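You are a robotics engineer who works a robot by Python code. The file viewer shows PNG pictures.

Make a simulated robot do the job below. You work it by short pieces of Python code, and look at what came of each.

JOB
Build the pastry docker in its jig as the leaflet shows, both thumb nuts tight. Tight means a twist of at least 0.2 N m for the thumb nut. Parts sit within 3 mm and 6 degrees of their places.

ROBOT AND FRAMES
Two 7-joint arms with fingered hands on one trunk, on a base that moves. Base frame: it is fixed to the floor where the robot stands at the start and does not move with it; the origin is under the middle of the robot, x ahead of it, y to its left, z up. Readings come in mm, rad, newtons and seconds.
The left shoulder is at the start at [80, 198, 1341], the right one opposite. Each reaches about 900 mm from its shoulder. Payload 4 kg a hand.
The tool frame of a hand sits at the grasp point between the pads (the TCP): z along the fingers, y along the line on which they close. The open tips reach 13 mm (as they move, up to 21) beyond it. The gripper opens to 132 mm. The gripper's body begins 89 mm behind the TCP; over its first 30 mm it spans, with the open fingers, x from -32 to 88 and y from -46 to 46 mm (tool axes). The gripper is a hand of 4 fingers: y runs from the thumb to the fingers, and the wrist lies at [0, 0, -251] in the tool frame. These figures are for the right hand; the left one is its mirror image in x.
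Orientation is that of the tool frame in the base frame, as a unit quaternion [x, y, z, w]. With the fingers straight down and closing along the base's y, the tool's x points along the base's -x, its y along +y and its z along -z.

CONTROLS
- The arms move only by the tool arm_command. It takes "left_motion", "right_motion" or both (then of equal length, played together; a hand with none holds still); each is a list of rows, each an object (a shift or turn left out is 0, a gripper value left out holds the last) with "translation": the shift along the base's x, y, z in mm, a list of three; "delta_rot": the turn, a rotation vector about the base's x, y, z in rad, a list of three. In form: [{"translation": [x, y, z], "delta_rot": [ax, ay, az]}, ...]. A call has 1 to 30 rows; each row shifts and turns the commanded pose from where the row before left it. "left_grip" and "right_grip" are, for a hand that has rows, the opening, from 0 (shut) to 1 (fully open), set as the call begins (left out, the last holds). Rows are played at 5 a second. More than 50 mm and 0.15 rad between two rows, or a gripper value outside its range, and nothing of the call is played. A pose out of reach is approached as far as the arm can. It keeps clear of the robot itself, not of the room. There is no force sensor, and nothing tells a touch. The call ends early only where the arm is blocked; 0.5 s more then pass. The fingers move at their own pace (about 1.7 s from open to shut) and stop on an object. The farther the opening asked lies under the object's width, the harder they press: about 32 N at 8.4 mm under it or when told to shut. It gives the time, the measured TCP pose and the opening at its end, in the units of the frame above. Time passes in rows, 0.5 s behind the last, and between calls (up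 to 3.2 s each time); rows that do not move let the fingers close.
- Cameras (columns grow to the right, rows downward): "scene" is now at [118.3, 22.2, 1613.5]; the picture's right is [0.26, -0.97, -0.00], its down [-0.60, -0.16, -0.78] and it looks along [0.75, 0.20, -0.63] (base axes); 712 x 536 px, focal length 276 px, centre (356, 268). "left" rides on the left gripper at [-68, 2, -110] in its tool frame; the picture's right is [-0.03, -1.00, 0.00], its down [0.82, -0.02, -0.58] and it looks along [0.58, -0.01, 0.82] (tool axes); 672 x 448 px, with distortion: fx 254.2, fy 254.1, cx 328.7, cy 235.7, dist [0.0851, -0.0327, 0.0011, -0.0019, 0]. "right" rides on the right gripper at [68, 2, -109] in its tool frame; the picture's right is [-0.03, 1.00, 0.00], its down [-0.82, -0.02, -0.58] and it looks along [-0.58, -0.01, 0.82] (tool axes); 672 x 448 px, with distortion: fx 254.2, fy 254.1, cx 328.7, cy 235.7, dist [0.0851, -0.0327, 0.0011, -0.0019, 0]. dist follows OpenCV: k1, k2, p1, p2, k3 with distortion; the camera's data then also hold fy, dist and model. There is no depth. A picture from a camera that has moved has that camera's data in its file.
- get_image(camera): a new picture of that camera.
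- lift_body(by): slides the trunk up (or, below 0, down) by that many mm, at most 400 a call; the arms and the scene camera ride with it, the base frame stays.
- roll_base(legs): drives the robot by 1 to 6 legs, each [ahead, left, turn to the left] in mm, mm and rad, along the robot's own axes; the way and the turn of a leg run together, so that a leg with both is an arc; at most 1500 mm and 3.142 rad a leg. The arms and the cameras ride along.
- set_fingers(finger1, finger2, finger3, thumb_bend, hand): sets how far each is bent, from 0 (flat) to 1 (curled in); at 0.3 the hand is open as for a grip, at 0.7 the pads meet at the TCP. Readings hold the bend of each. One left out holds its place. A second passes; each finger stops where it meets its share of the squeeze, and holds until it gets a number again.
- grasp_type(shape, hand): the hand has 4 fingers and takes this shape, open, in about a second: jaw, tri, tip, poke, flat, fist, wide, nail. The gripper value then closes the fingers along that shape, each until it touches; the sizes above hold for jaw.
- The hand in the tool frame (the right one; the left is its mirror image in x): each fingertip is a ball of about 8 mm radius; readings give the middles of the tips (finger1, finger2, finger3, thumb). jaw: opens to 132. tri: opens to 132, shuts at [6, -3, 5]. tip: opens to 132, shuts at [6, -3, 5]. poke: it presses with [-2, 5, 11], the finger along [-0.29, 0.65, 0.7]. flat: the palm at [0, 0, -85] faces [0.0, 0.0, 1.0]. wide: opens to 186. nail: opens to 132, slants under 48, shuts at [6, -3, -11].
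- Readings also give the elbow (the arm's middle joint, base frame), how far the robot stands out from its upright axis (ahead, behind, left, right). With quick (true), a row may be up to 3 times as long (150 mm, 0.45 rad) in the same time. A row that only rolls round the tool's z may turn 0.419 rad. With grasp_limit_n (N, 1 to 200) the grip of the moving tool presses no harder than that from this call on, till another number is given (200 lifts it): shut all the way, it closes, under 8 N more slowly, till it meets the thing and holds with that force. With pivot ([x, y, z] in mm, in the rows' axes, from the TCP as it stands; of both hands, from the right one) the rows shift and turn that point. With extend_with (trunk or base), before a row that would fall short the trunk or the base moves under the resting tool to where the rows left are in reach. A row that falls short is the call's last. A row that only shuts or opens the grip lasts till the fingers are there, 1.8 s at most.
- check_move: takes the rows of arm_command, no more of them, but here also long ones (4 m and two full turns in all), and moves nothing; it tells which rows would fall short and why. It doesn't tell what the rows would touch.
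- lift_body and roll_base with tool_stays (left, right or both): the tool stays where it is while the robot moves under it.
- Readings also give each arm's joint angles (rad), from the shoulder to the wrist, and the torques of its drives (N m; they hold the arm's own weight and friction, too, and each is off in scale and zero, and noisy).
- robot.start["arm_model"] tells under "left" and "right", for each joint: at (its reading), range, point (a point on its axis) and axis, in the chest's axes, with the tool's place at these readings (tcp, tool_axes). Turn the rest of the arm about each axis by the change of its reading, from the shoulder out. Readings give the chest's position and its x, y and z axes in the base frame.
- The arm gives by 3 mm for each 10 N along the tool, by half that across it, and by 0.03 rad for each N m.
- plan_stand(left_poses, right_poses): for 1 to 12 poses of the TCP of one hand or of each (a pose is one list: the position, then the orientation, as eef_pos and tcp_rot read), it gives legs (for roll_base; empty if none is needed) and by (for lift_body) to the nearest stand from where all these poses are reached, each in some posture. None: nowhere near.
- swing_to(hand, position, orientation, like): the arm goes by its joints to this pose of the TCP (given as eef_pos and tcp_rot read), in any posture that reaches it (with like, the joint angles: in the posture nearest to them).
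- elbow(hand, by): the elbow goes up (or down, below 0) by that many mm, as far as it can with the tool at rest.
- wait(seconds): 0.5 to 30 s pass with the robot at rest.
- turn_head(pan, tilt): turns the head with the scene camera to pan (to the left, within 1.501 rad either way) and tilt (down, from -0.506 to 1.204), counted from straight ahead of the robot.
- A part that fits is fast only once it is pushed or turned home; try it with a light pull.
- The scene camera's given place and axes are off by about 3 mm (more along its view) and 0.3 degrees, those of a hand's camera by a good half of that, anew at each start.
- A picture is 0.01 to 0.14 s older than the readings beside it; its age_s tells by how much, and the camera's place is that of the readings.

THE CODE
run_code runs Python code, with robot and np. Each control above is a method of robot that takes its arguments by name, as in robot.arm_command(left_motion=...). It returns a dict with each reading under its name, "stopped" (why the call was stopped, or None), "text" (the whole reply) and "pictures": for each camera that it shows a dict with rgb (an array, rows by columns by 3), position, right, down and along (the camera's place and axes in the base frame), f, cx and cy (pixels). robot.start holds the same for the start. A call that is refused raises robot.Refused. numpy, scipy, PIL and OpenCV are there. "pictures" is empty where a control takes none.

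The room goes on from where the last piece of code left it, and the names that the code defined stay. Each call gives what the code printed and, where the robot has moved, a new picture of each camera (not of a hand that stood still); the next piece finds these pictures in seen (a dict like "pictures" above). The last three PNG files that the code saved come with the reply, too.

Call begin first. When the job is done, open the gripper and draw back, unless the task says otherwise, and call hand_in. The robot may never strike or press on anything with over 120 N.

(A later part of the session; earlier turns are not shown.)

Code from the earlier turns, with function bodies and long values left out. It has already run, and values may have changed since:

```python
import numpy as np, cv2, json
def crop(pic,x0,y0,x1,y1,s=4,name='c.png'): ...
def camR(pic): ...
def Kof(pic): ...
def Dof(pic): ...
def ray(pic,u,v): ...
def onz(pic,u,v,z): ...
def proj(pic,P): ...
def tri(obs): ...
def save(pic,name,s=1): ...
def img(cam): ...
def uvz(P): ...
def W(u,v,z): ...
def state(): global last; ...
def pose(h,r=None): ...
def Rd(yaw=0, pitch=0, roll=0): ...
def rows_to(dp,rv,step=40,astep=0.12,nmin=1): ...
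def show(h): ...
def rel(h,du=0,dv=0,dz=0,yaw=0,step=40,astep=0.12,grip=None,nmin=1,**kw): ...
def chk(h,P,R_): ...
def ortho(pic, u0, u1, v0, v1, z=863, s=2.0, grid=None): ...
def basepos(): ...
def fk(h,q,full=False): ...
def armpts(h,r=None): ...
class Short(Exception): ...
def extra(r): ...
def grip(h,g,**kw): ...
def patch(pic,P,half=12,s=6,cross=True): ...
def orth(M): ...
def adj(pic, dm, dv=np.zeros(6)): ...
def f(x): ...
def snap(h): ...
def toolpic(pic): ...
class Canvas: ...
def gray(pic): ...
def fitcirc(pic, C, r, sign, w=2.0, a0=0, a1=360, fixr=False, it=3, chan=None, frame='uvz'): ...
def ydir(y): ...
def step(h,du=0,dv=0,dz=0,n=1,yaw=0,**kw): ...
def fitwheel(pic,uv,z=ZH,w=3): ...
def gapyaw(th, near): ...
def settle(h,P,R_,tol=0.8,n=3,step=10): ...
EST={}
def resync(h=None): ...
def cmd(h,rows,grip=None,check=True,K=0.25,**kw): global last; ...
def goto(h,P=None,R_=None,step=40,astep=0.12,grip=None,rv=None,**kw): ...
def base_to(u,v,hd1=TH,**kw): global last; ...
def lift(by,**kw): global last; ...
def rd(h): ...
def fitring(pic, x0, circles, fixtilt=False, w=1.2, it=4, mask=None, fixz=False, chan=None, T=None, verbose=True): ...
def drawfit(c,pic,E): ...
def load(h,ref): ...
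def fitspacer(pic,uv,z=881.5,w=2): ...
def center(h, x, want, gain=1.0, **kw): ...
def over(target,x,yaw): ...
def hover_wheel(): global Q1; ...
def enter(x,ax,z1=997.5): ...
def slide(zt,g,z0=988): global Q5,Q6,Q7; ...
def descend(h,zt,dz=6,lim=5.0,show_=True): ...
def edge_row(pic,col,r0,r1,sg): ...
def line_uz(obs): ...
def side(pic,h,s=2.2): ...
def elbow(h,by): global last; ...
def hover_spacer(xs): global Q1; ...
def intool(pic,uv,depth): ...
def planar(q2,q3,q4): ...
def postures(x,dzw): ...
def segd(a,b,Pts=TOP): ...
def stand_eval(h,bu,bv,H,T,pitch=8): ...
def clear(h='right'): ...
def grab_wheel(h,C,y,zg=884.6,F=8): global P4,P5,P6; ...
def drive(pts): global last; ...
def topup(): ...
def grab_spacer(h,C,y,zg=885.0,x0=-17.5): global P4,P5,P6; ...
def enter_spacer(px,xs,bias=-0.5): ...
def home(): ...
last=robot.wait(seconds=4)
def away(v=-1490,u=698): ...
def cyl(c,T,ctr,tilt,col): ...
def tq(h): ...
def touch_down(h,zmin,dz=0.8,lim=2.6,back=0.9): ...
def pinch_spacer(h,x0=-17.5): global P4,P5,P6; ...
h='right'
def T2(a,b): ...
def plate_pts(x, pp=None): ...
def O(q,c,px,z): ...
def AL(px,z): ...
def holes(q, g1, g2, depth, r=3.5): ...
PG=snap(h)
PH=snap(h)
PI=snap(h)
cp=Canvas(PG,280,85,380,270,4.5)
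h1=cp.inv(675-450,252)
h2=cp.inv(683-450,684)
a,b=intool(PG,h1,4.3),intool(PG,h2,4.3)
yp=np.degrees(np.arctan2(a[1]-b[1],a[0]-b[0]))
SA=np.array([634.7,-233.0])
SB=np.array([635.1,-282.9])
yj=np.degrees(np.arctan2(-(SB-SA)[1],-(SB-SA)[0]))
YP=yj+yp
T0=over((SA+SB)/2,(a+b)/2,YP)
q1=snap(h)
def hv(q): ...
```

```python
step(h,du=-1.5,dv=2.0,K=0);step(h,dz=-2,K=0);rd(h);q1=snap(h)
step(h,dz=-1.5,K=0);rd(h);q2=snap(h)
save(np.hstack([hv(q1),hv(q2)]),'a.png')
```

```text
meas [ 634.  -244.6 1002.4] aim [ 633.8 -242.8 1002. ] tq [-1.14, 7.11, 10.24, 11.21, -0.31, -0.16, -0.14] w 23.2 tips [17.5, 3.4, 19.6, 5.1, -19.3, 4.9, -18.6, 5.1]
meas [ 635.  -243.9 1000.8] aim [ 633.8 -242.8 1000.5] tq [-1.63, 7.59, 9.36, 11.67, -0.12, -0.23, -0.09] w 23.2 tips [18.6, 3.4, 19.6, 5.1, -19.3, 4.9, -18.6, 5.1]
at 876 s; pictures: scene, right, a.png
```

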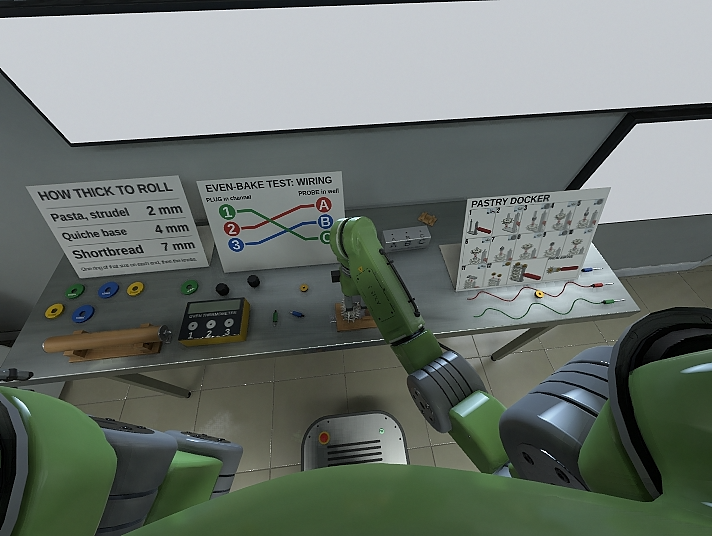

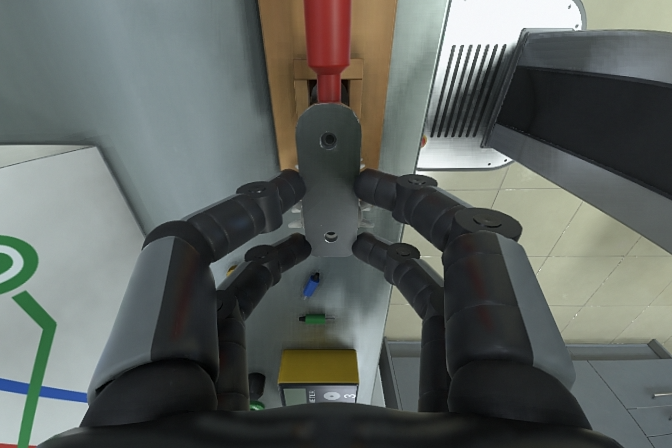

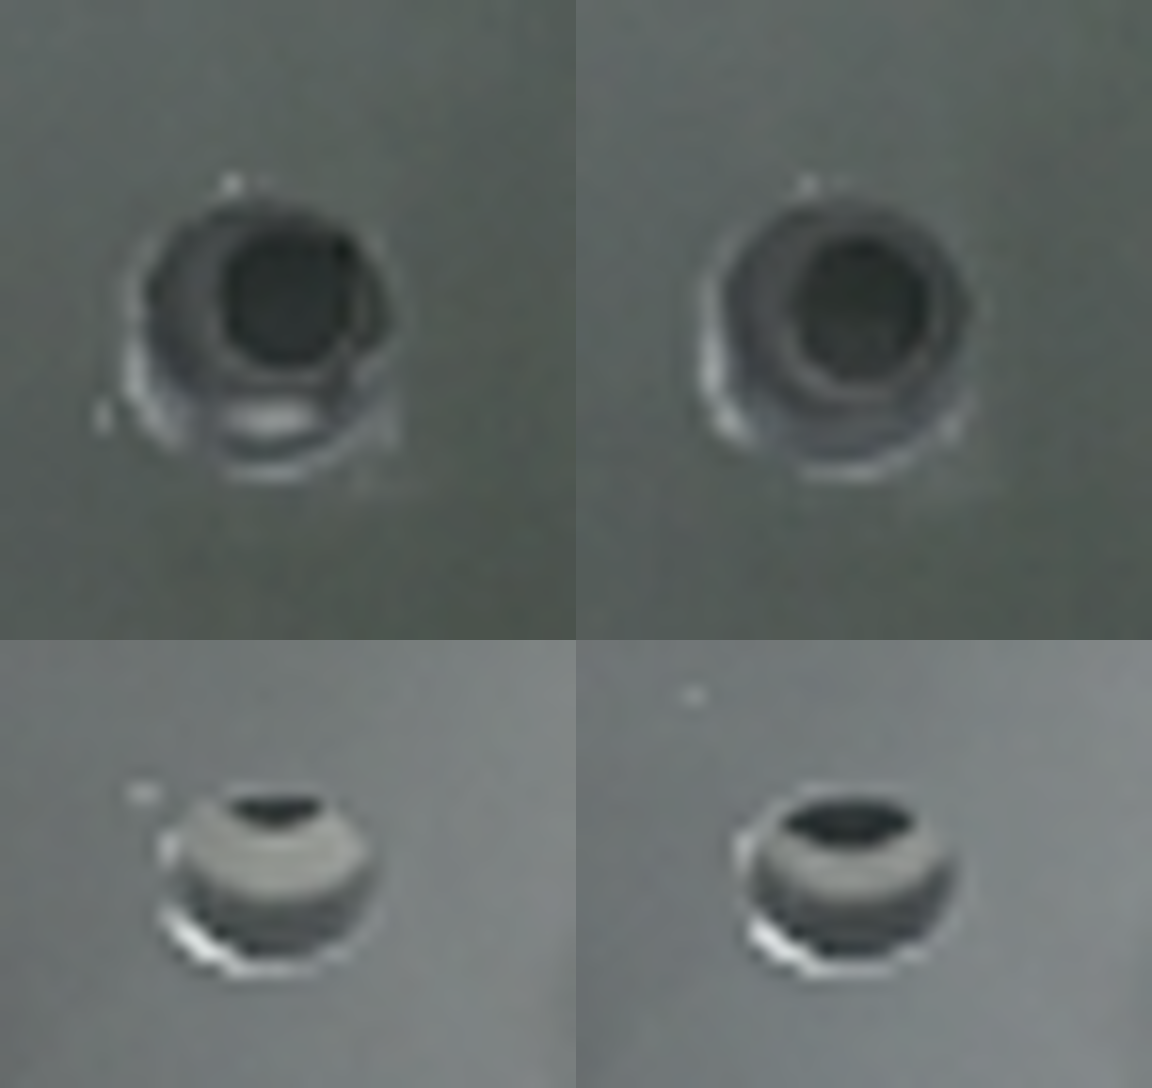

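```python
step(h,du=-0.1,dv=0.9,yaw=-0.5,K=0);rd(h);q0=snap(h)
ok=descend(h,998.5,1.0,lim=3.0);q1=snap(h)
if ok: ok=descend(h,996.5,1.0,lim=3.0)
q2=snap(h)
save(np.hstack([hv(q0),hv(q1),hv(q2)]),'a.png')
```

```text
meas [ 635.2 -243.7 1001.2] aim [ 633.7 -241.9 1000.5] tq [-1.64, 7.75, 9.56, 10.76, -0.34, -0.06, -0.07] w 23.2 tips [18.6, 3.4, 19.6, 5.1, -19.3, 4.9, -18.6, 5.1]
meas [ 634.1 -242.8  998.6] aim [ 633.7 -241.9  999.5] tq [-1.25, 7.31, 9.73, 11.92, -0.1, -0.18, -0.06] w 23.2 tips [18.6, 3.4, 19.6, 5.1, -19.3, 4.9, -18.6, 5.1]
meas [ 633.3 -242.6  997.5] aim [ 633.7 -241.9  998.5] tq [-1.6, 6.53, 9.18, 11.47, -0.12, -0.06, -0.07] w 23.2 tips [18.6, 3.4, 19.6, 5.1, -19.3, 4.9, -18.6, 5.1]
meas [ 634.5 -243.4  997.1] aim [ 633.7 -241.9  997.5] tq [-0.87, 6.98, 9.64, 11.17, -0.15, -0.15, -0.06] w 23.2 tips [18.6, 3.4, 19.6, 5.1, -19.3, 4.9, -18.6, 5.1]
meas [ 633.6 -243.3  995.2] aim [ 633.7 -241.9  996.5] tq [-1.31, 7.26, 9.75, 11.22, -0.16, -0.12, -0.08] w 23.2 tips [18.6, 3.4, 19.6, 5.1, -19.3, 4.9, -18.6, 5.1]
at 878 s; pictures: scene, right, a.png
```

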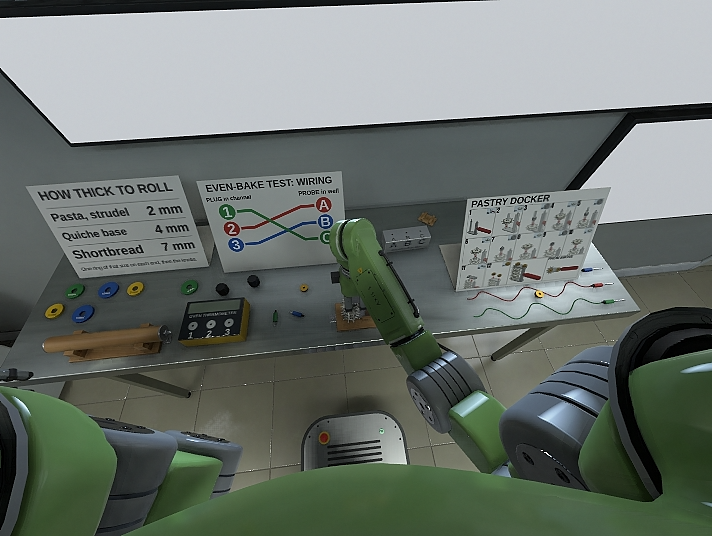

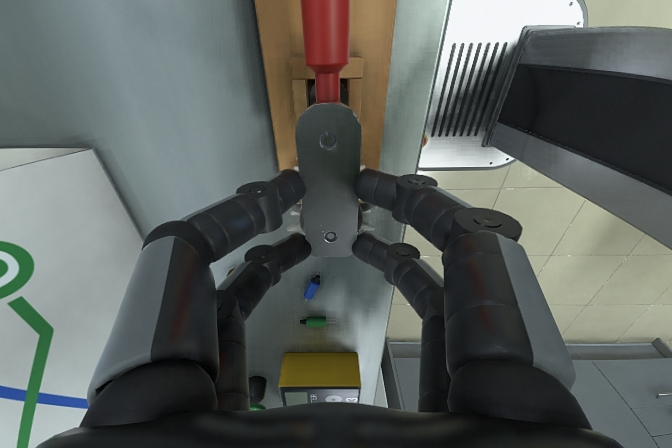

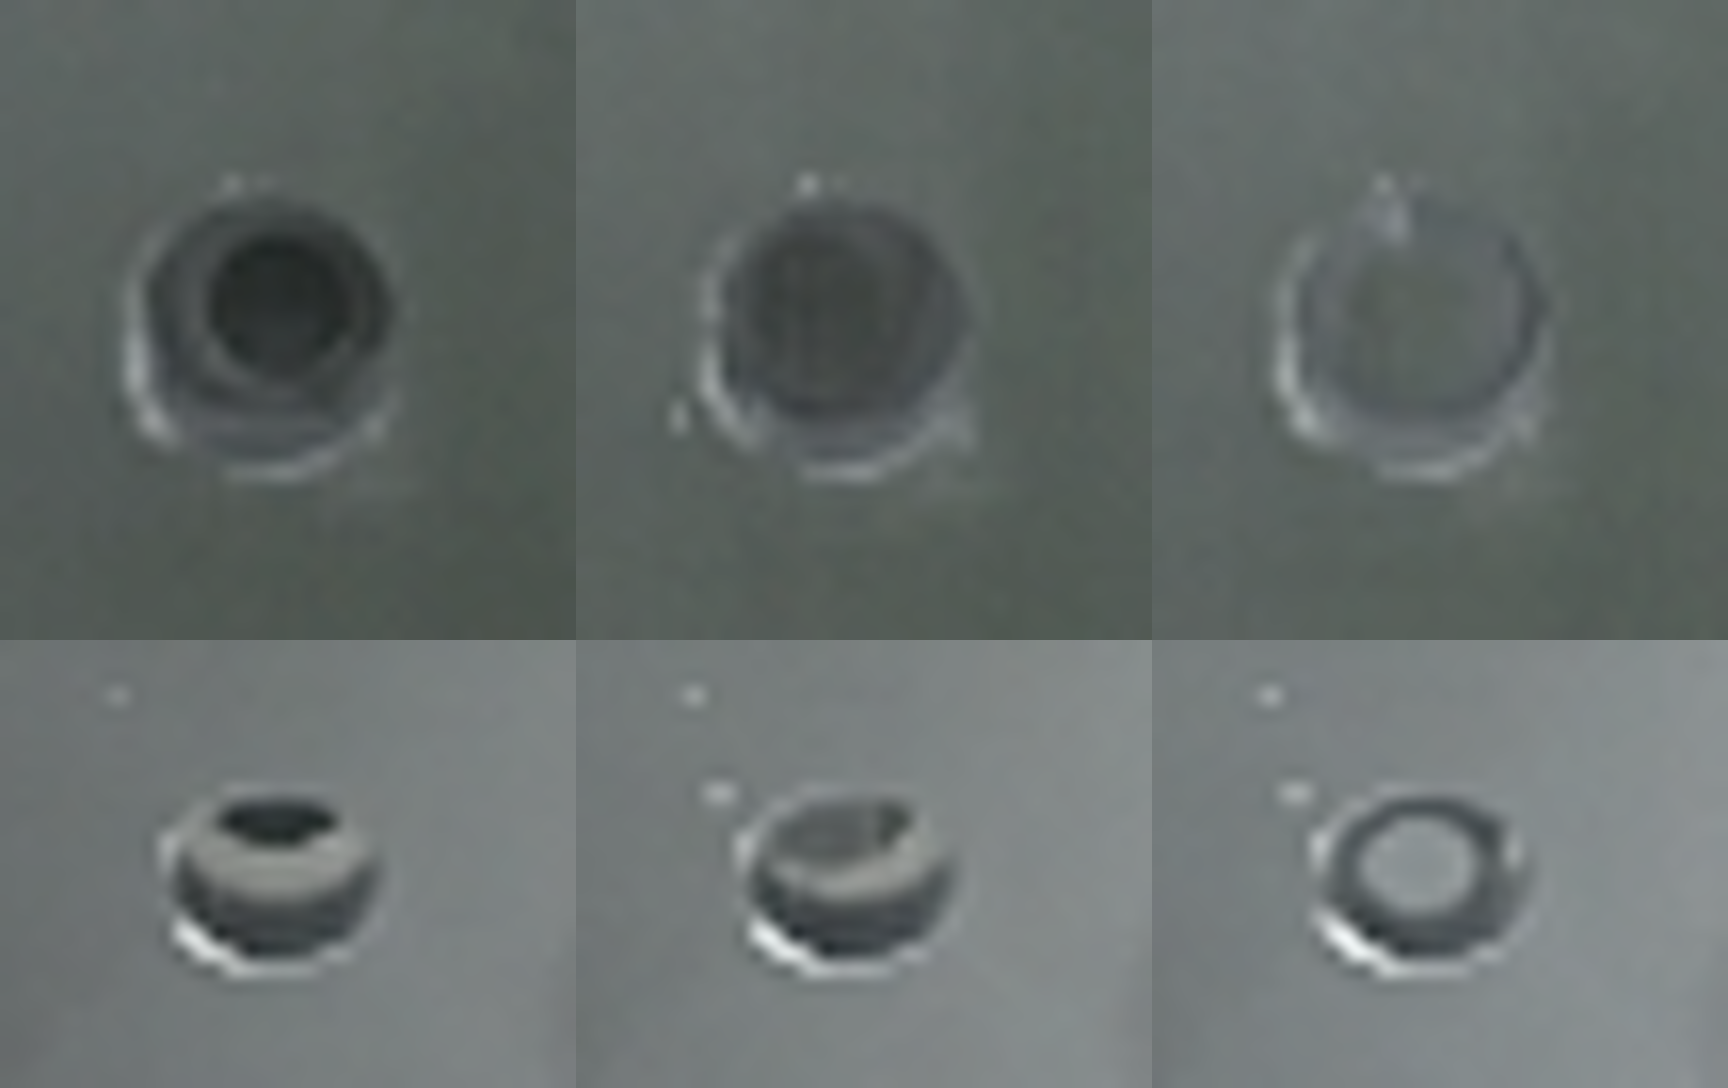

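```python
ok=descend(h,993,1.2,lim=3.0)
if ok: touch_down(h,989.5,dz=0.8,back=0.7)
rd(h);q0=snap(h)
save(Canvas(q0,280,85,380,270,5,1.6).im,'a.png')
```

```text
meas [ 633.2 -242.7  994.2] aim [ 633.7 -241.9  995.3] tq [-1.51, 7.55, 9.78, 10.49, -0.2, -0.06, -0.12] w 23.2 tips [18.6, 3.4, 19.6, 5.1, -19.3, 4.9, -18.6, 5.1]
meas [ 634.6 -242.   992.7] aim [ 633.7 -241.9  994.1] tq [-2.01, 6.71, 9.38, 12.24, -0.11, -0.21, -0.07] w 23.2 tips [19.0, 5.1, 19.6, 5.1, -19.3, 4.9, -18.6, 5.1]
meas [ 634.6 -242.   992.8] aim [ 633.7 -241.9  993. ] tq [-1.71, 6.92, 9.63, 11.35, -0.19, -0.06, -0.11] w 23.2 tips [19.0, 5.1, 19.6, 5.1, -19.3, 4.9, -18.6, 5.1]
no touch
meas [ 634.2 -244.7  989.3] aim [ 633.7 -241.9  989. ] tq [-1.08, 7.18, 9.22, 11.3, -0.12, -0.22, -0.07] w 23.2 tips [19.0, 5.1, 19.6, 5.1, -19.3, 4.9, -18.6, 5.1]
at 882 s; pictures: scene, right, a.png
```

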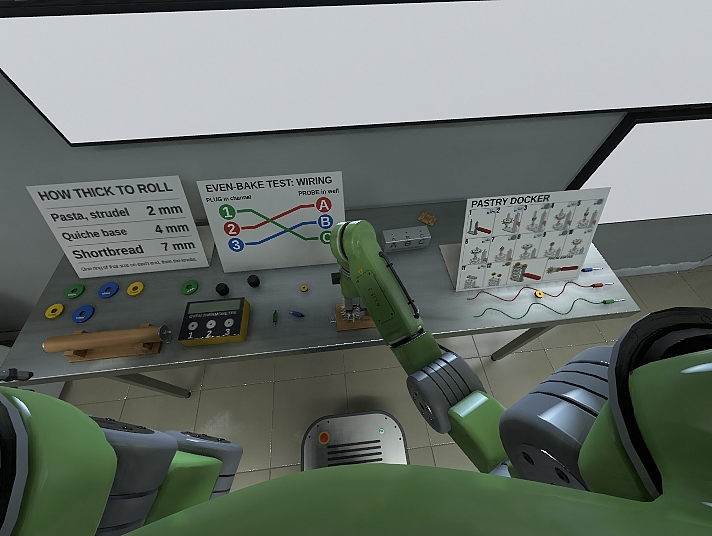

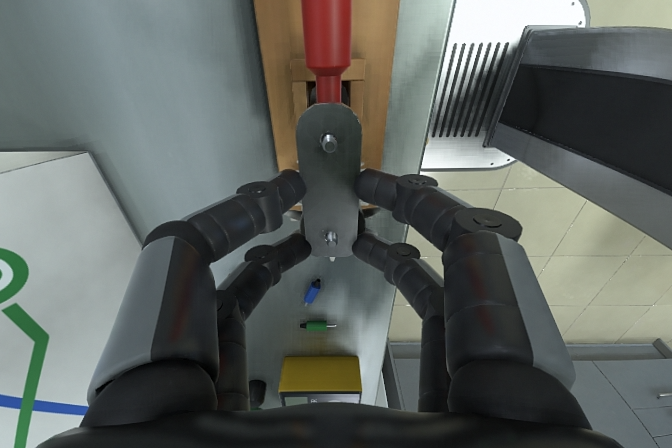

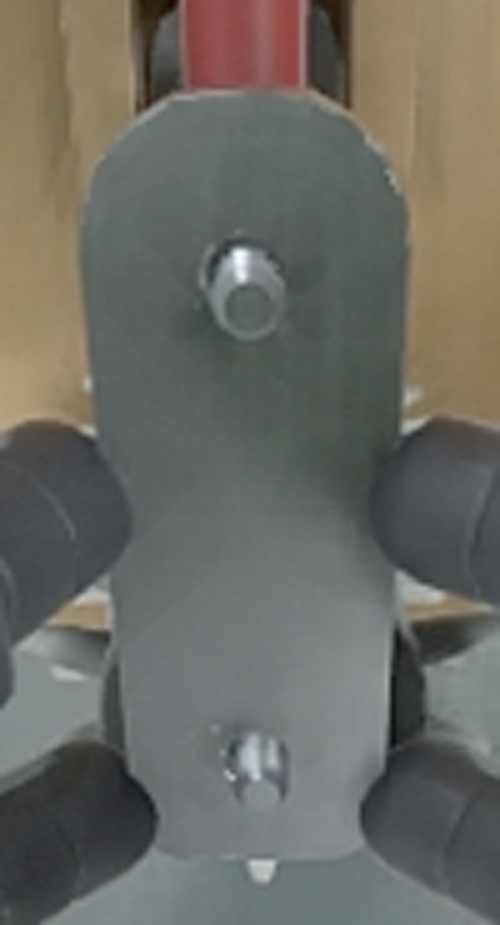

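```python
grip(h,0.3,K=0);step(h,n=2,K=0);rd(h);q1=snap(h)
goto(h,(634,-242,1030),step=12);grip(h,0.6);q2=snap(h)
save(np.hstack([Canvas(q1,280,85,380,270,5,1.6).im,Canvas(q2,280,65,380,250,5,1.6).im]),'a.png')
# side look
goto(h,(590,-258,1005),Rd(0),step=15);rd(h);q3=snap(h)
Canvas(q3,250,200,410,330,7,1.5).save('b.png')
```

```text
meas [ 633.2 -243.   987.9] aim [ 633.7 -241.9  989. ] tq [-1.63, 6.24, 9.37, 11.12, -0.17, -0.11, -0.1] w 38.4 tips [28.7, 5.1, 28.1, 4.5, -27.3, 6.9, -26.4, 5.0]
meas [ 589.8 -259.6 1006. ] aim [ 590.  -258.4 1005.2] tq [-2.23, 5.79, 8.91, 10.33, -0.11, -0.16, -0.11] w 78.9 tips [47.1, 4.6, 47.2, 5.8, -46.8, 5.9, -48.3, 5.6]
at 889 s; pictures: scene, right, a.png, b.png
```

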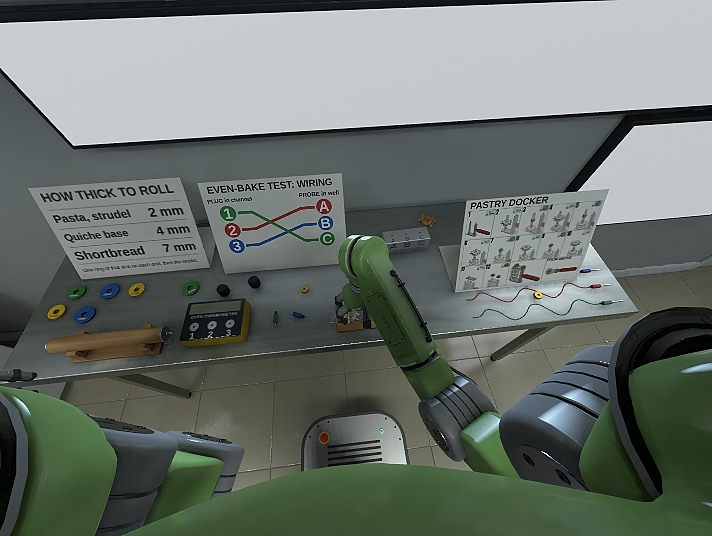

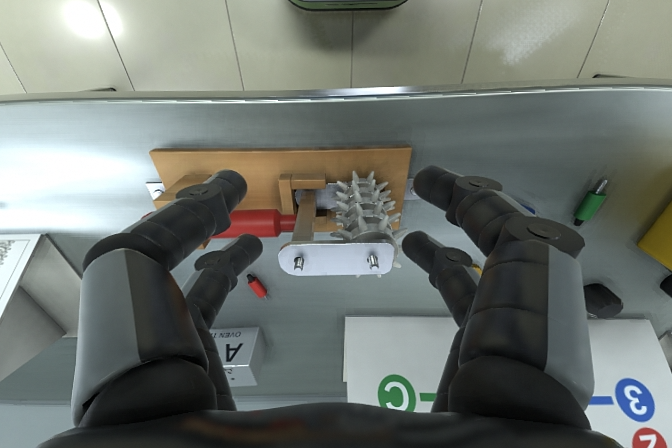

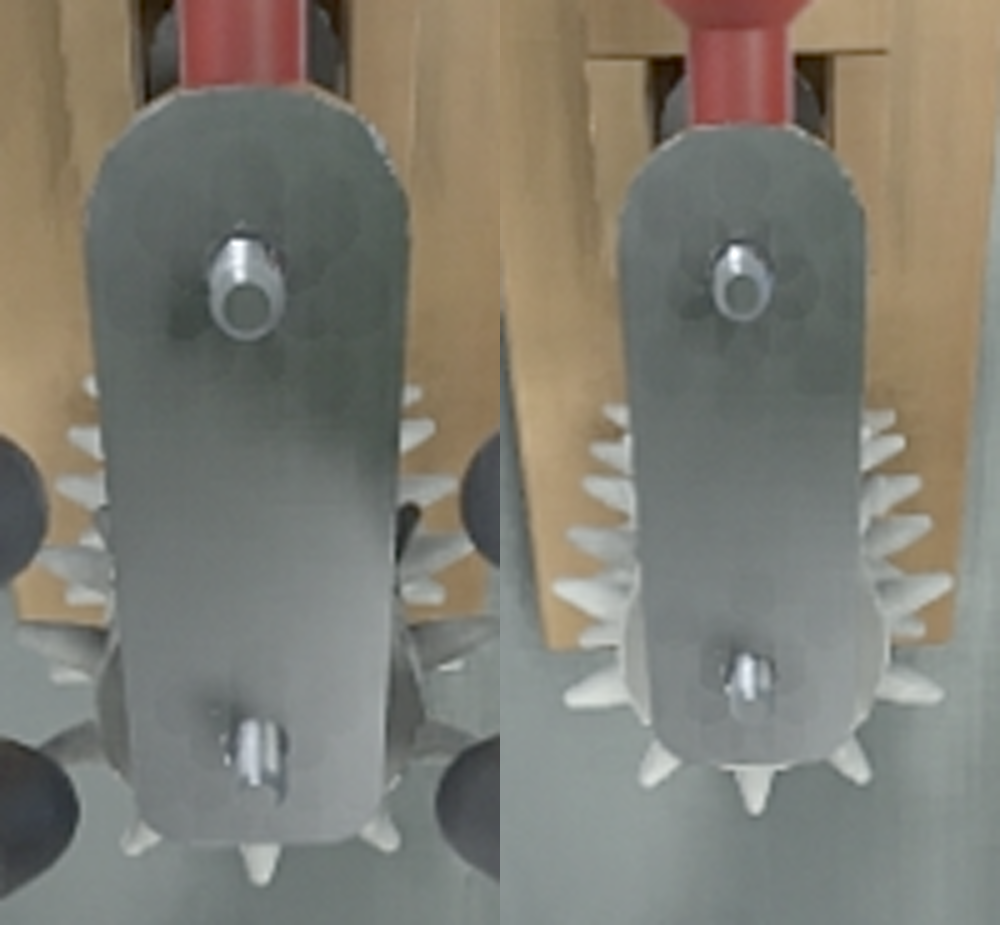

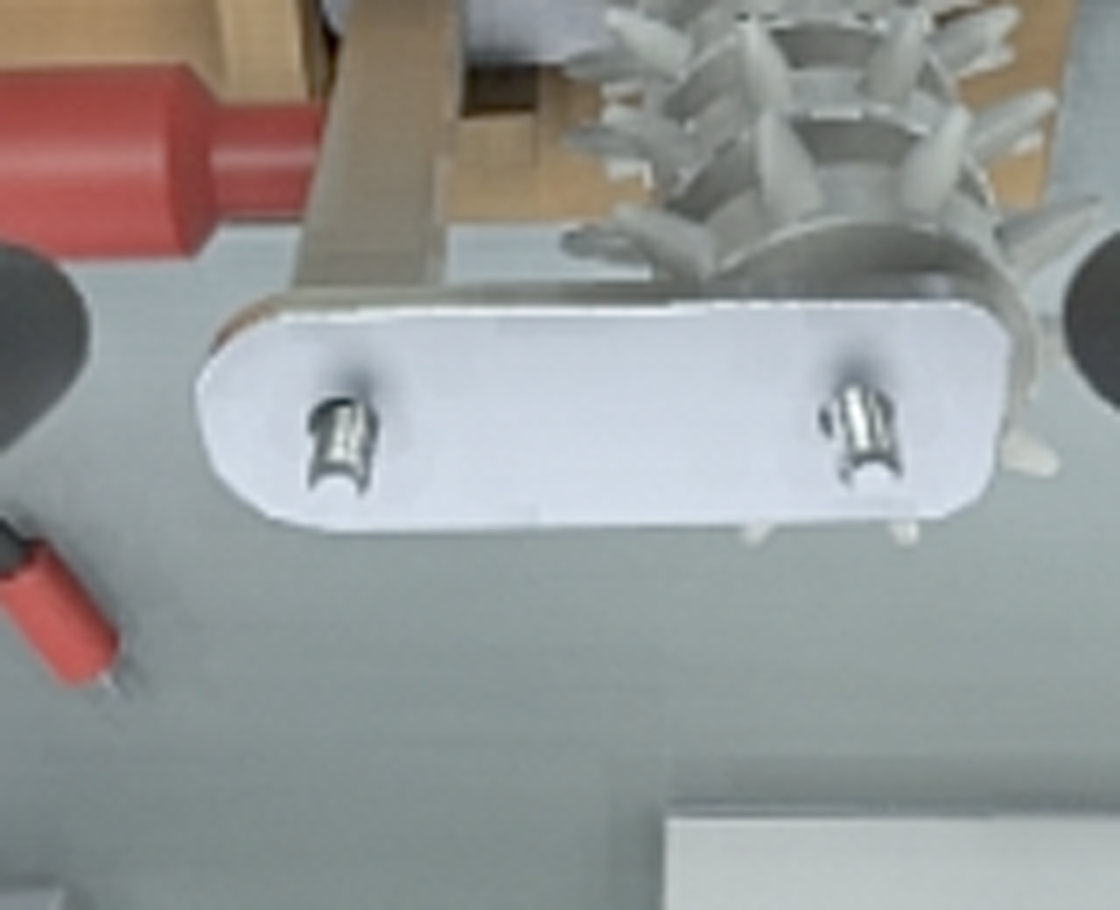

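```python
goto(h,(590,-258,1050),step=20)
goto(h,(740,-100,1050),Rd(0),step=30);goto(h,(765,-93,960),Rd(0),step=20);rd(h);clear(h)
def fingers(**kw):
    global last
    last=robot.set_fingers(hand='right',**kw)
    e=extra(last)
    if e: print('NOTE',e)
    return np.array(last['right_fingertips'])
print([k for k in last if 'right' in k])
print(fingers(finger2=0.3,finger3=0.3,finger1=0.55,thumb_bend=0.55).round(1).tolist(),{k:last[k] for k in last if 'right' in k and ('bend' in k or 'width' in k)})
N1=snap(h)
print(fingers(finger1=0.6,thumb_bend=0.6).round(1).tolist())
print(fingers(finger1=0.65,thumb_bend=0.65,finger2=0.2,finger3=0.2).round(1).tolist())
print(fingers(finger1=0.5,thumb_bend=0.5,finger2=0.25,finger3=0.25).round(1).tolist())
print(last['text'][:1500])
N2=snap(h);save(patch(N2,np.array([747,-92.7,882.5]),25,12),'a.png')
```

```text
meas [762.7 -93.7 959. ] aim [764.4 -93.2 959.8] tq [-0.88, 14.81, 9.82, 10.81, -0.18, -0.18, -0.14] w 79.0 tips [47.1, 4.6, 47.2, 5.8, -46.8, 5.9, -48.3, 5.6]
pitch 1.2 leaflet gap 399 panel gap 248 wrist [ 762.  -94. 1211.] elbow [ 502. -256. 1240.]
['right_eef_pos', 'right_tcp_rot', 'right_grip_width', 'right_shape', 'right_bend', 'right_fingertips', 'right_joint angles', 'right_joint torques', 'right_elbow', "right joints allow a turn about the tool's z of"]
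[[18.0, 32.8, 6.2], [-18.5, 56.2, 6.6], [-17.8, -57.7, 6.4], [19.4, -33.6, 5.7]] {'right_grip_width': 51.7, 'right_bend': [0.55, 0.41, 0.4, 0.55]}
[[17.9, 24.6, 5.6], [-17.6, 61.6, 7.0], [-18.9, -65.0, 7.5], [19.0, -23.7, 4.8]]
[[18.3, 16.0, 4.5], [-17.9, 77.6, 3.2], [-18.5, -81.3, 1.5], [19.1, -15.5, 5.0]]
[[18.4, 31.6, 6.1], [-18.1, 80.3, 3.3], [-17.9, -78.6, 2.8], [18.7, -40.1, 4.7]]
t: 899.1
left_eef_pos: [107.8, 592.1, 1146.8]
left_tcp_rot: [0.854, 0.52, -0.001, 0.0]
left_grip_width: 131.8
left_shape: jaw
left_bend: [0.3, 0.3, 0.3, 0.3]
left_fingertips: [[-18.7, 74.0, 4.7], [18.0, 74.0, 5.4], [18.1, -74.2, 5.4], [-18.2, -74.5, 4.6]]
left_joint angles: [1.278, -0.04, 1.66, 0.368, 1.091, -2.63, -1.244]
left_joint torques: [-0.58, 10.73, 13.16, 5.35, -0.05, -0.11, -0.23]
left_elbow: [190.8, 302.5, 1309.5]
right_eef_pos: [683.8, 350.5, 957.4]
right_tcp_rot: [-0.292, 0.956, 0.001, 0.001]
right_grip_width: 56.8
right_shape: fingers
right_bend: [0.56, 0.25, 0.25, 0.46]
right_fingertips: [[18.4, 31.6, 6.1], [-18.1, 80.3, 3.3], [-17.9, -78.6, 2.8], [18.7, -40.1, 4.7]]
right_joint angles: [-0.574, 0.681, 0.307, 0.606, 2.515, 1.936, 1.501]
right_joint torques: [-1.71, 14.76, 10.2, 11.48, -0.14, -0.08, -0.08]
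right_elbow: [560.8, 67.4, 1238.9]
trunk travel left (down, up): [-839.0, 1.0]
robot x, y, heading: [281.5, -55.3, 0.581]
stands out: [612.0, 275.0, 719.0, 288.0]
chest position: [277.1, -51.3, 1433.4]
chest axes: [[0.8363, 0.5483, -0.002], [-0.5483, 0.8363, -0.0021], [0.0005, 0.0029, 1.0]]
head pan, tilt: [-0.098, 0.998]
at 899 s; pictures: scene, right, a.png
```

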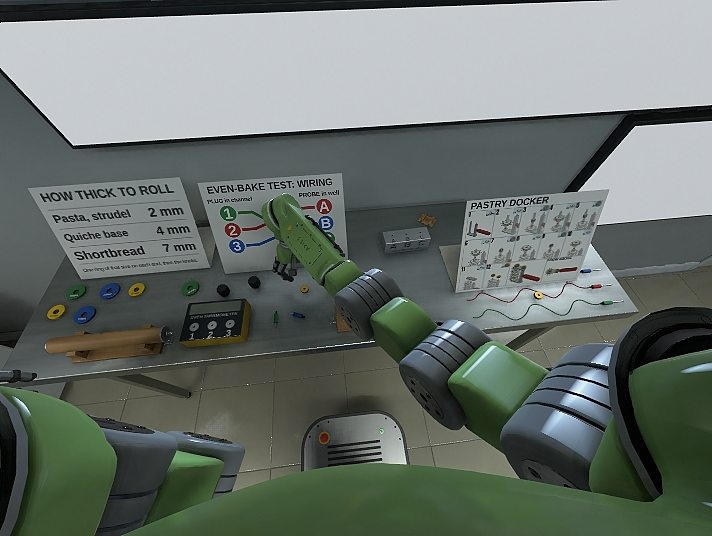

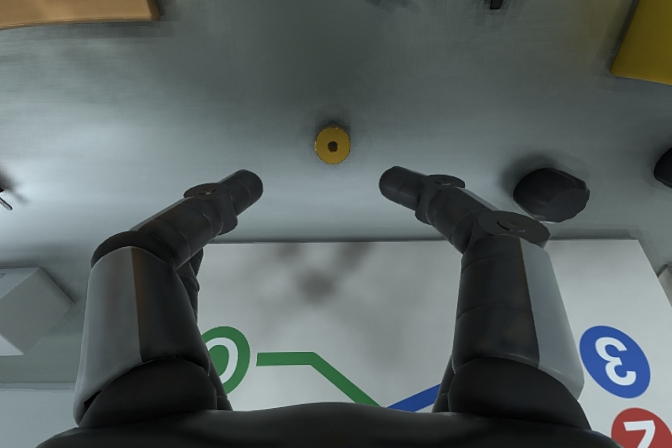

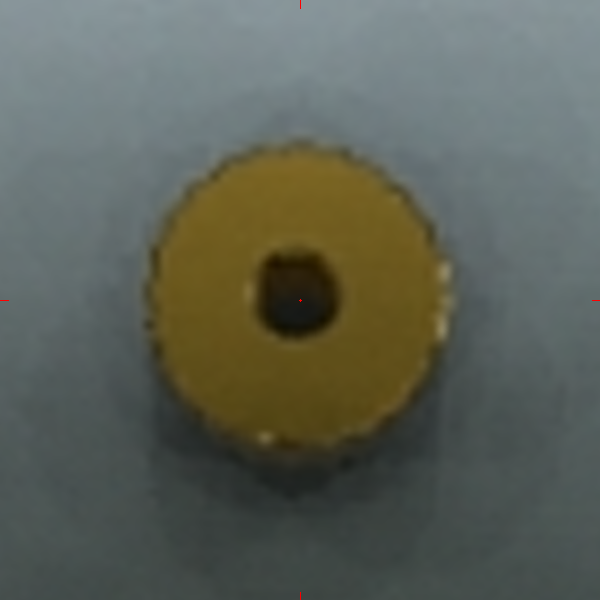

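```python
def fb(tag=''): print(tag,'t',last['t'],'bend',last['right_bend'],'tips',np.array(last['right_fingertips'])[:,1:].round(1).tolist())
def wait(s=0.5):
    global last
    last=robot.wait(seconds=s)
wait(0.5);fb('w');wait(1);fb('w')
fingers(finger1=0.55,thumb_bend=0.55);fb('.55');wait(1);fb('w')
fingers(finger1=0.65,thumb_bend=0.65);fb('.65');wait(1);fb('w')
fingers(finger1=0.57,thumb_bend=0.57);fb('.57');wait(1);fb('w')
```

```text
w t 899.6 bend [0.51, 0.25, 0.25, 0.46] tips [[39.4, 4.6], [80.3, 3.3], [-78.6, 2.8], [-38.2, 4.0]]
w t 900.6 bend [0.5, 0.25, 0.25, 0.47] tips [[41.6, 5.0], [80.3, 3.3], [-78.6, 2.8], [-36.9, 4.0]]
.55 t 901.8 bend [0.54, 0.25, 0.25, 0.56] tips [[33.0, 5.7], [80.3, 3.3], [-78.6, 2.8], [-30.3, 4.4]]
w t 902.8 bend [0.54, 0.25, 0.25, 0.55] tips [[33.0, 5.7], [80.3, 3.3], [-78.6, 2.8], [-31.7, 3.7]]
.65 t 904.0 bend [0.63, 0.25, 0.25, 0.65] tips [[18.5, 6.1], [80.3, 3.3], [-78.6, 2.8], [-16.0, 5.0]]
w t 905.0 bend [0.65, 0.25, 0.25, 0.64] tips [[16.7, 5.1], [80.3, 3.3], [-78.6, 2.8], [-16.0, 5.0]]
.57 t 906.1 bend [0.57, 0.25, 0.25, 0.56] tips [[29.3, 5.8], [80.3, 3.3], [-78.6, 2.8], [-31.5, 5.3]]
w t 907.1 bend [0.56, 0.25, 0.25, 0.56] tips [[31.0, 5.4], [80.3, 3.3], [-78.6, 2.8], [-28.4, 3.9]]
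at 907 s; pictures: scene, right
```

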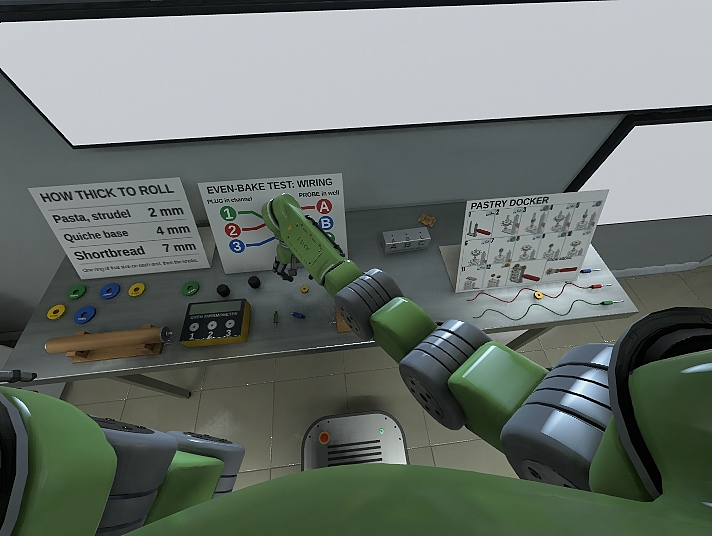

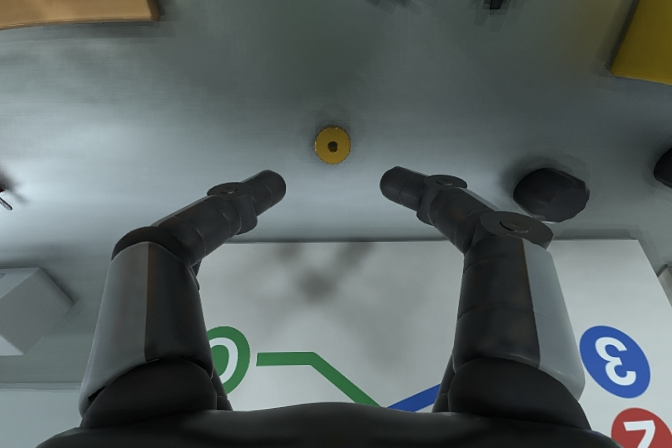

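```python
last=robot.grasp_type(shape='jaw',hand='right');resync(h)
goto(h,(765.3,-92.3,915),Rd(0),step=15,grip=0.28);rd(h)
goto(h,(765.3,-92.3,892),Rd(0),step=6);rd(h)
ZN=882.5
NT=[(3.75,0,1,0,360),(12.4,0,0,95,265),(12.4,0,0,-50,50)]
P=snap(h);zz=(EST[h][0][2]+pose(h)[0][2])/2
x,E=fitring(P,(18,0,zz-ZN,0,0),NT,fixtilt=True,fixz=True,w=2)
c=Canvas(P,285,135,375,225,9,1.6);drawfit(c,P,E);c.save('a.png')
```

```text
off the aim by [ 3.4 -1.3  2.6] [-0.002 -0.001 -0.001]
meas [768.7 -93.6 917.6] aim [766.1 -92.6 915.6] tq [-1.24, 16.18, 9.99, 10.03, -0.16, 0.0, -0.1] w 57.0 tips [34.3, 5.8, 30.5, 5.8, -30.6, 6.2, -40.8, 5.8]
meas [766.2 -93.1 894. ] aim [765.5 -92.5 892.5] tq [-1.09, 15.54, 9.77, 10.78, -0.23, -0.05, -0.13] w 36.9 tips [26.4, 4.9, 26.5, 5.2, -25.9, 4.7, -27.4, 4.8]
in hand [19.19  1.71 10.75  0.   -0.  ] med px 0.16
at 912 s; pictures: scene, right, a.png
```

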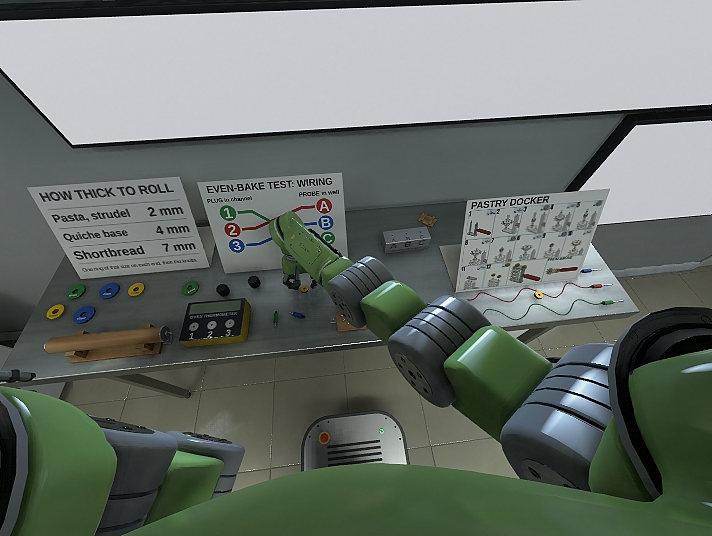

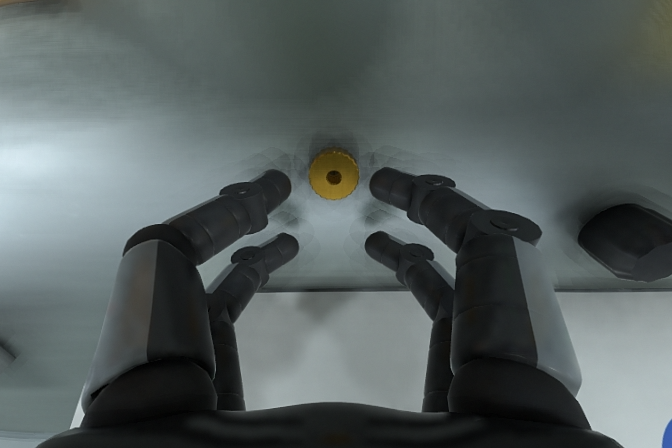

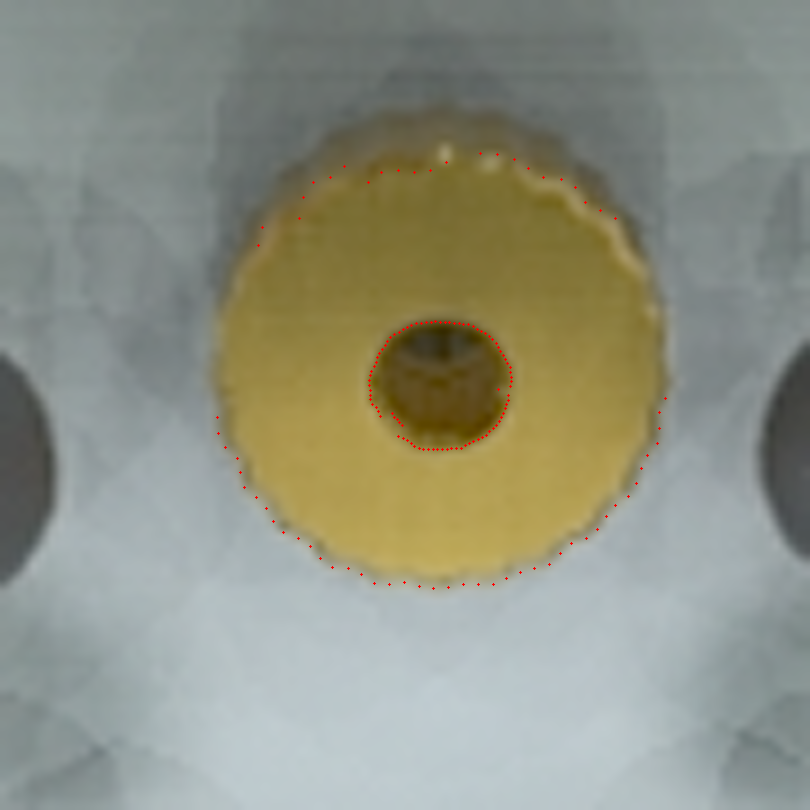

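```python
NT=[(3.75,0,1,0,360),(12.4,0,0,115,245)]
def fitnut(P,x0,**kw):
    x,E=fitring(P,x0,NT,fixtilt=True,fixz=True,w=2,verbose=False);return fitring(P,x,NT,fixtilt=True,fixz=True,w=1.2,**kw)
center(h,x,(18.3,0),K=0);descend(h,886.5,2.0,show_=False);touch_down(h,882);rd(h)
P4=snap(h);x,E=fitnut(P4,(18.3,0,2,0,0));print(np.array(last['right_fingertips']))
c=Canvas(P4,285,140,375,230,9,1.6);drawfit(c,P4,E);c.save('a.png')
```

```text
touch at aim 881.7 meas 884.5 load 3.8
meas [765.8 -91.4 884.4] aim [764.6 -90.8 882.6] tq [-0.55, 15.1, 8.14, 9.39, -0.04, -0.05, -0.04] w 37.4 tips [26.4, 4.9, 26.5, 5.2, -25.9, 4.7, -27.4, 4.8]
in hand [18.54 -0.63  2.    0.   -0.  ] med px 0.24
[[ 18.6  26.4   4.9]
 [-18.1  26.5   5.2]
 [-18.1 -25.9   4.7]
 [ 18.7 -27.4   4.8]]
at 917 s; pictures: scene, right, a.png
```

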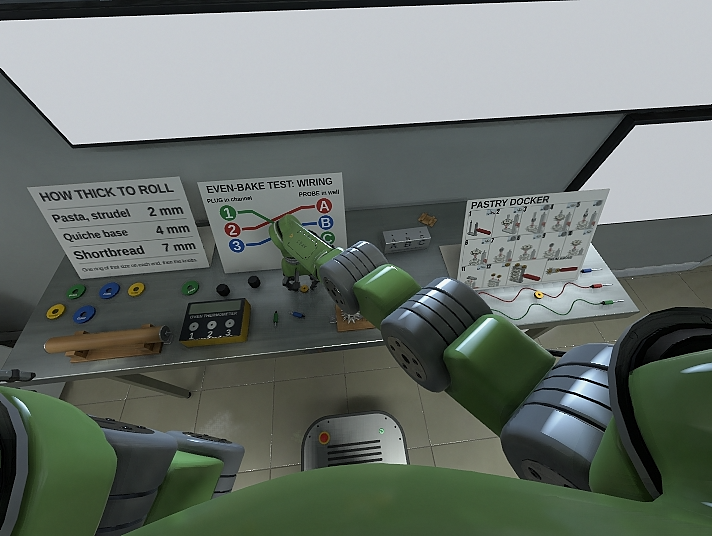

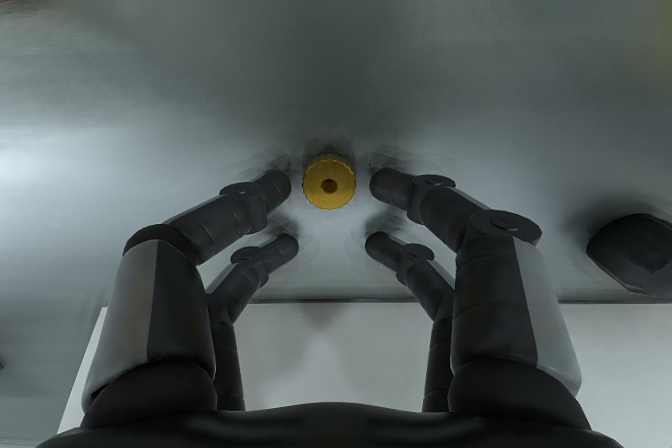

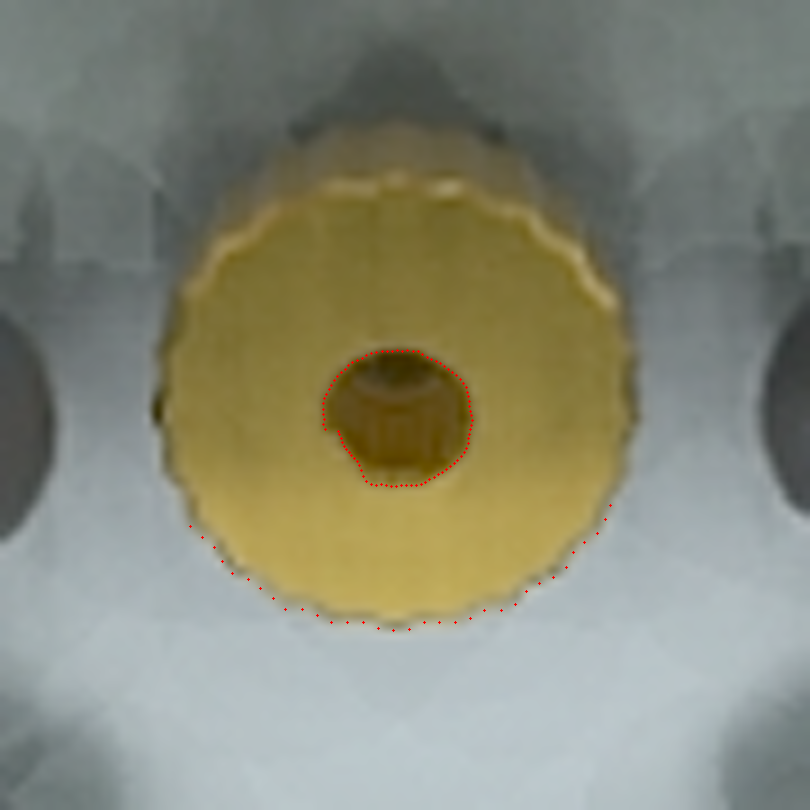

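```python
step(h,dz=0.6,K=0)
grip(h,0.0,grasp_limit_n=8,K=0);step(h,n=3,K=0);rd(h);P5=snap(h)
step(h,dz=14,n=4);rd(h);P6=snap(h)
save(np.hstack([Canvas(q,290,140,370,230,7,1.6).im for q in (P4,P5,P6)]),'a.png')
x,E=fitnut(P6,(18.3,0,2,0,0));xn=x.copy()
```

```text
meas [766.1 -90.3 884.9] aim [764.6 -90.8 883.2] tq [-1.34, 16.44, 9.12, 10.32, -0.18, -0.06, -0.11] w 12.2 tips [18.8, 4.7, 6.6, 3.9, -4.8, 5.0, -16.3, 5.0]
meas [765.4 -91.2 899.4] aim [764.8 -90.9 897.8] tq [-1.72, 16.47, 9.56, 10.6, -0.08, -0.07, -0.04] w 12.3 tips [17.5, 5.4, 6.6, 3.9, -4.8, 5.0, -16.3, 5.0]
in hand [19.32  0.8   2.   -0.   -0.  ] med px 0.24
at 921 s; pictures: scene, right, a.png
```

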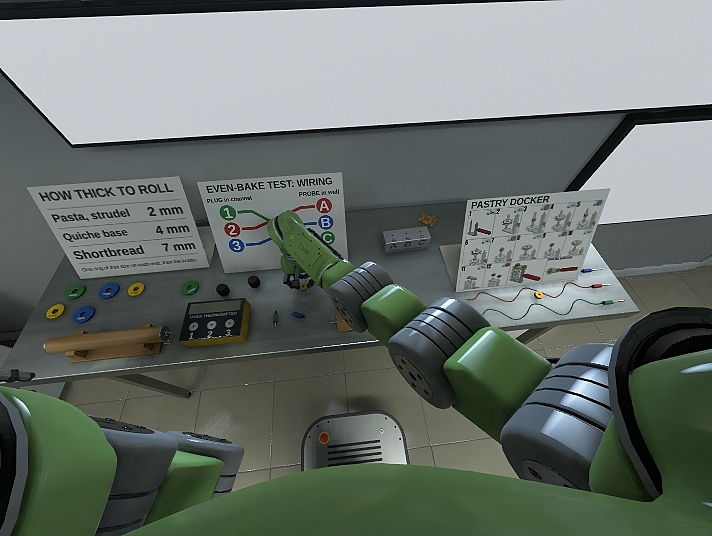

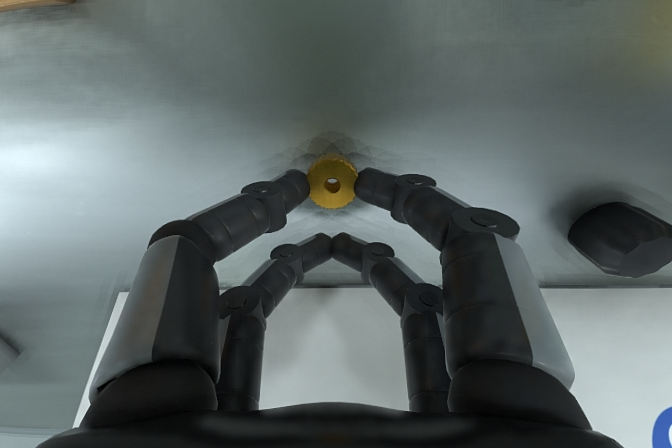

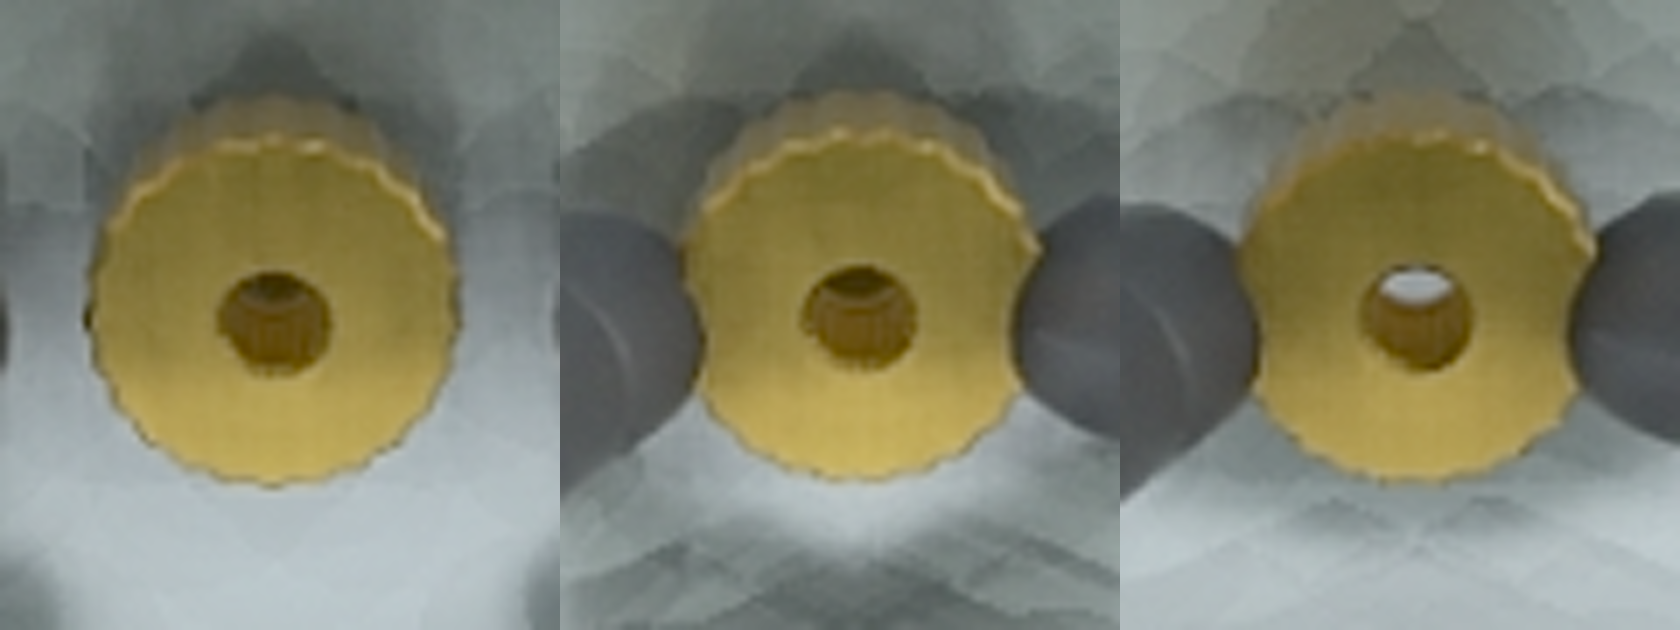

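```python
goto(h,(765,-91,1050),step=25)
goto(h,(650,-233,1050),Rd(100),step=20)
YS=200
T0=over(SA,(xn[0]+24,xn[1]),YS)
goto(h,(T0[0],T0[1],1040),Rd(YS),step=20,astep=0.14)
goto(h,(T0[0],T0[1],1014),Rd(YS),step=8);show(h);print(last["right joints allow a turn about the tool's z of"])
Q1=snap(h);x,E=fitnut(Q1,xn)
c=Canvas(Q1,290,90,370,230,7,1.3);drawfit(c,Q1,E);c.circ(W(SA[0],SA[1],991.5),2,n=16);c.save('a.png')
save(patch(Q1,np.array([SA[0],SA[1],991.5]),10,24),'b.png')
```

```text
right uvz [ 594.3 -247.1 1014.1] yaw -159.9 zax [-0.    -0.002 -1.   ] grip 12.3 q [-0.461, -0.646, 1.518, 1.009, 2.222, 2.409, -2.391] chest [ 201. -199. 1420.]
[5.76, -0.698]
in hand [19.6   0.85  2.   -0.   -0.  ] med px 0.21
at 932 s; pictures: scene, right, a.png, b.png
```

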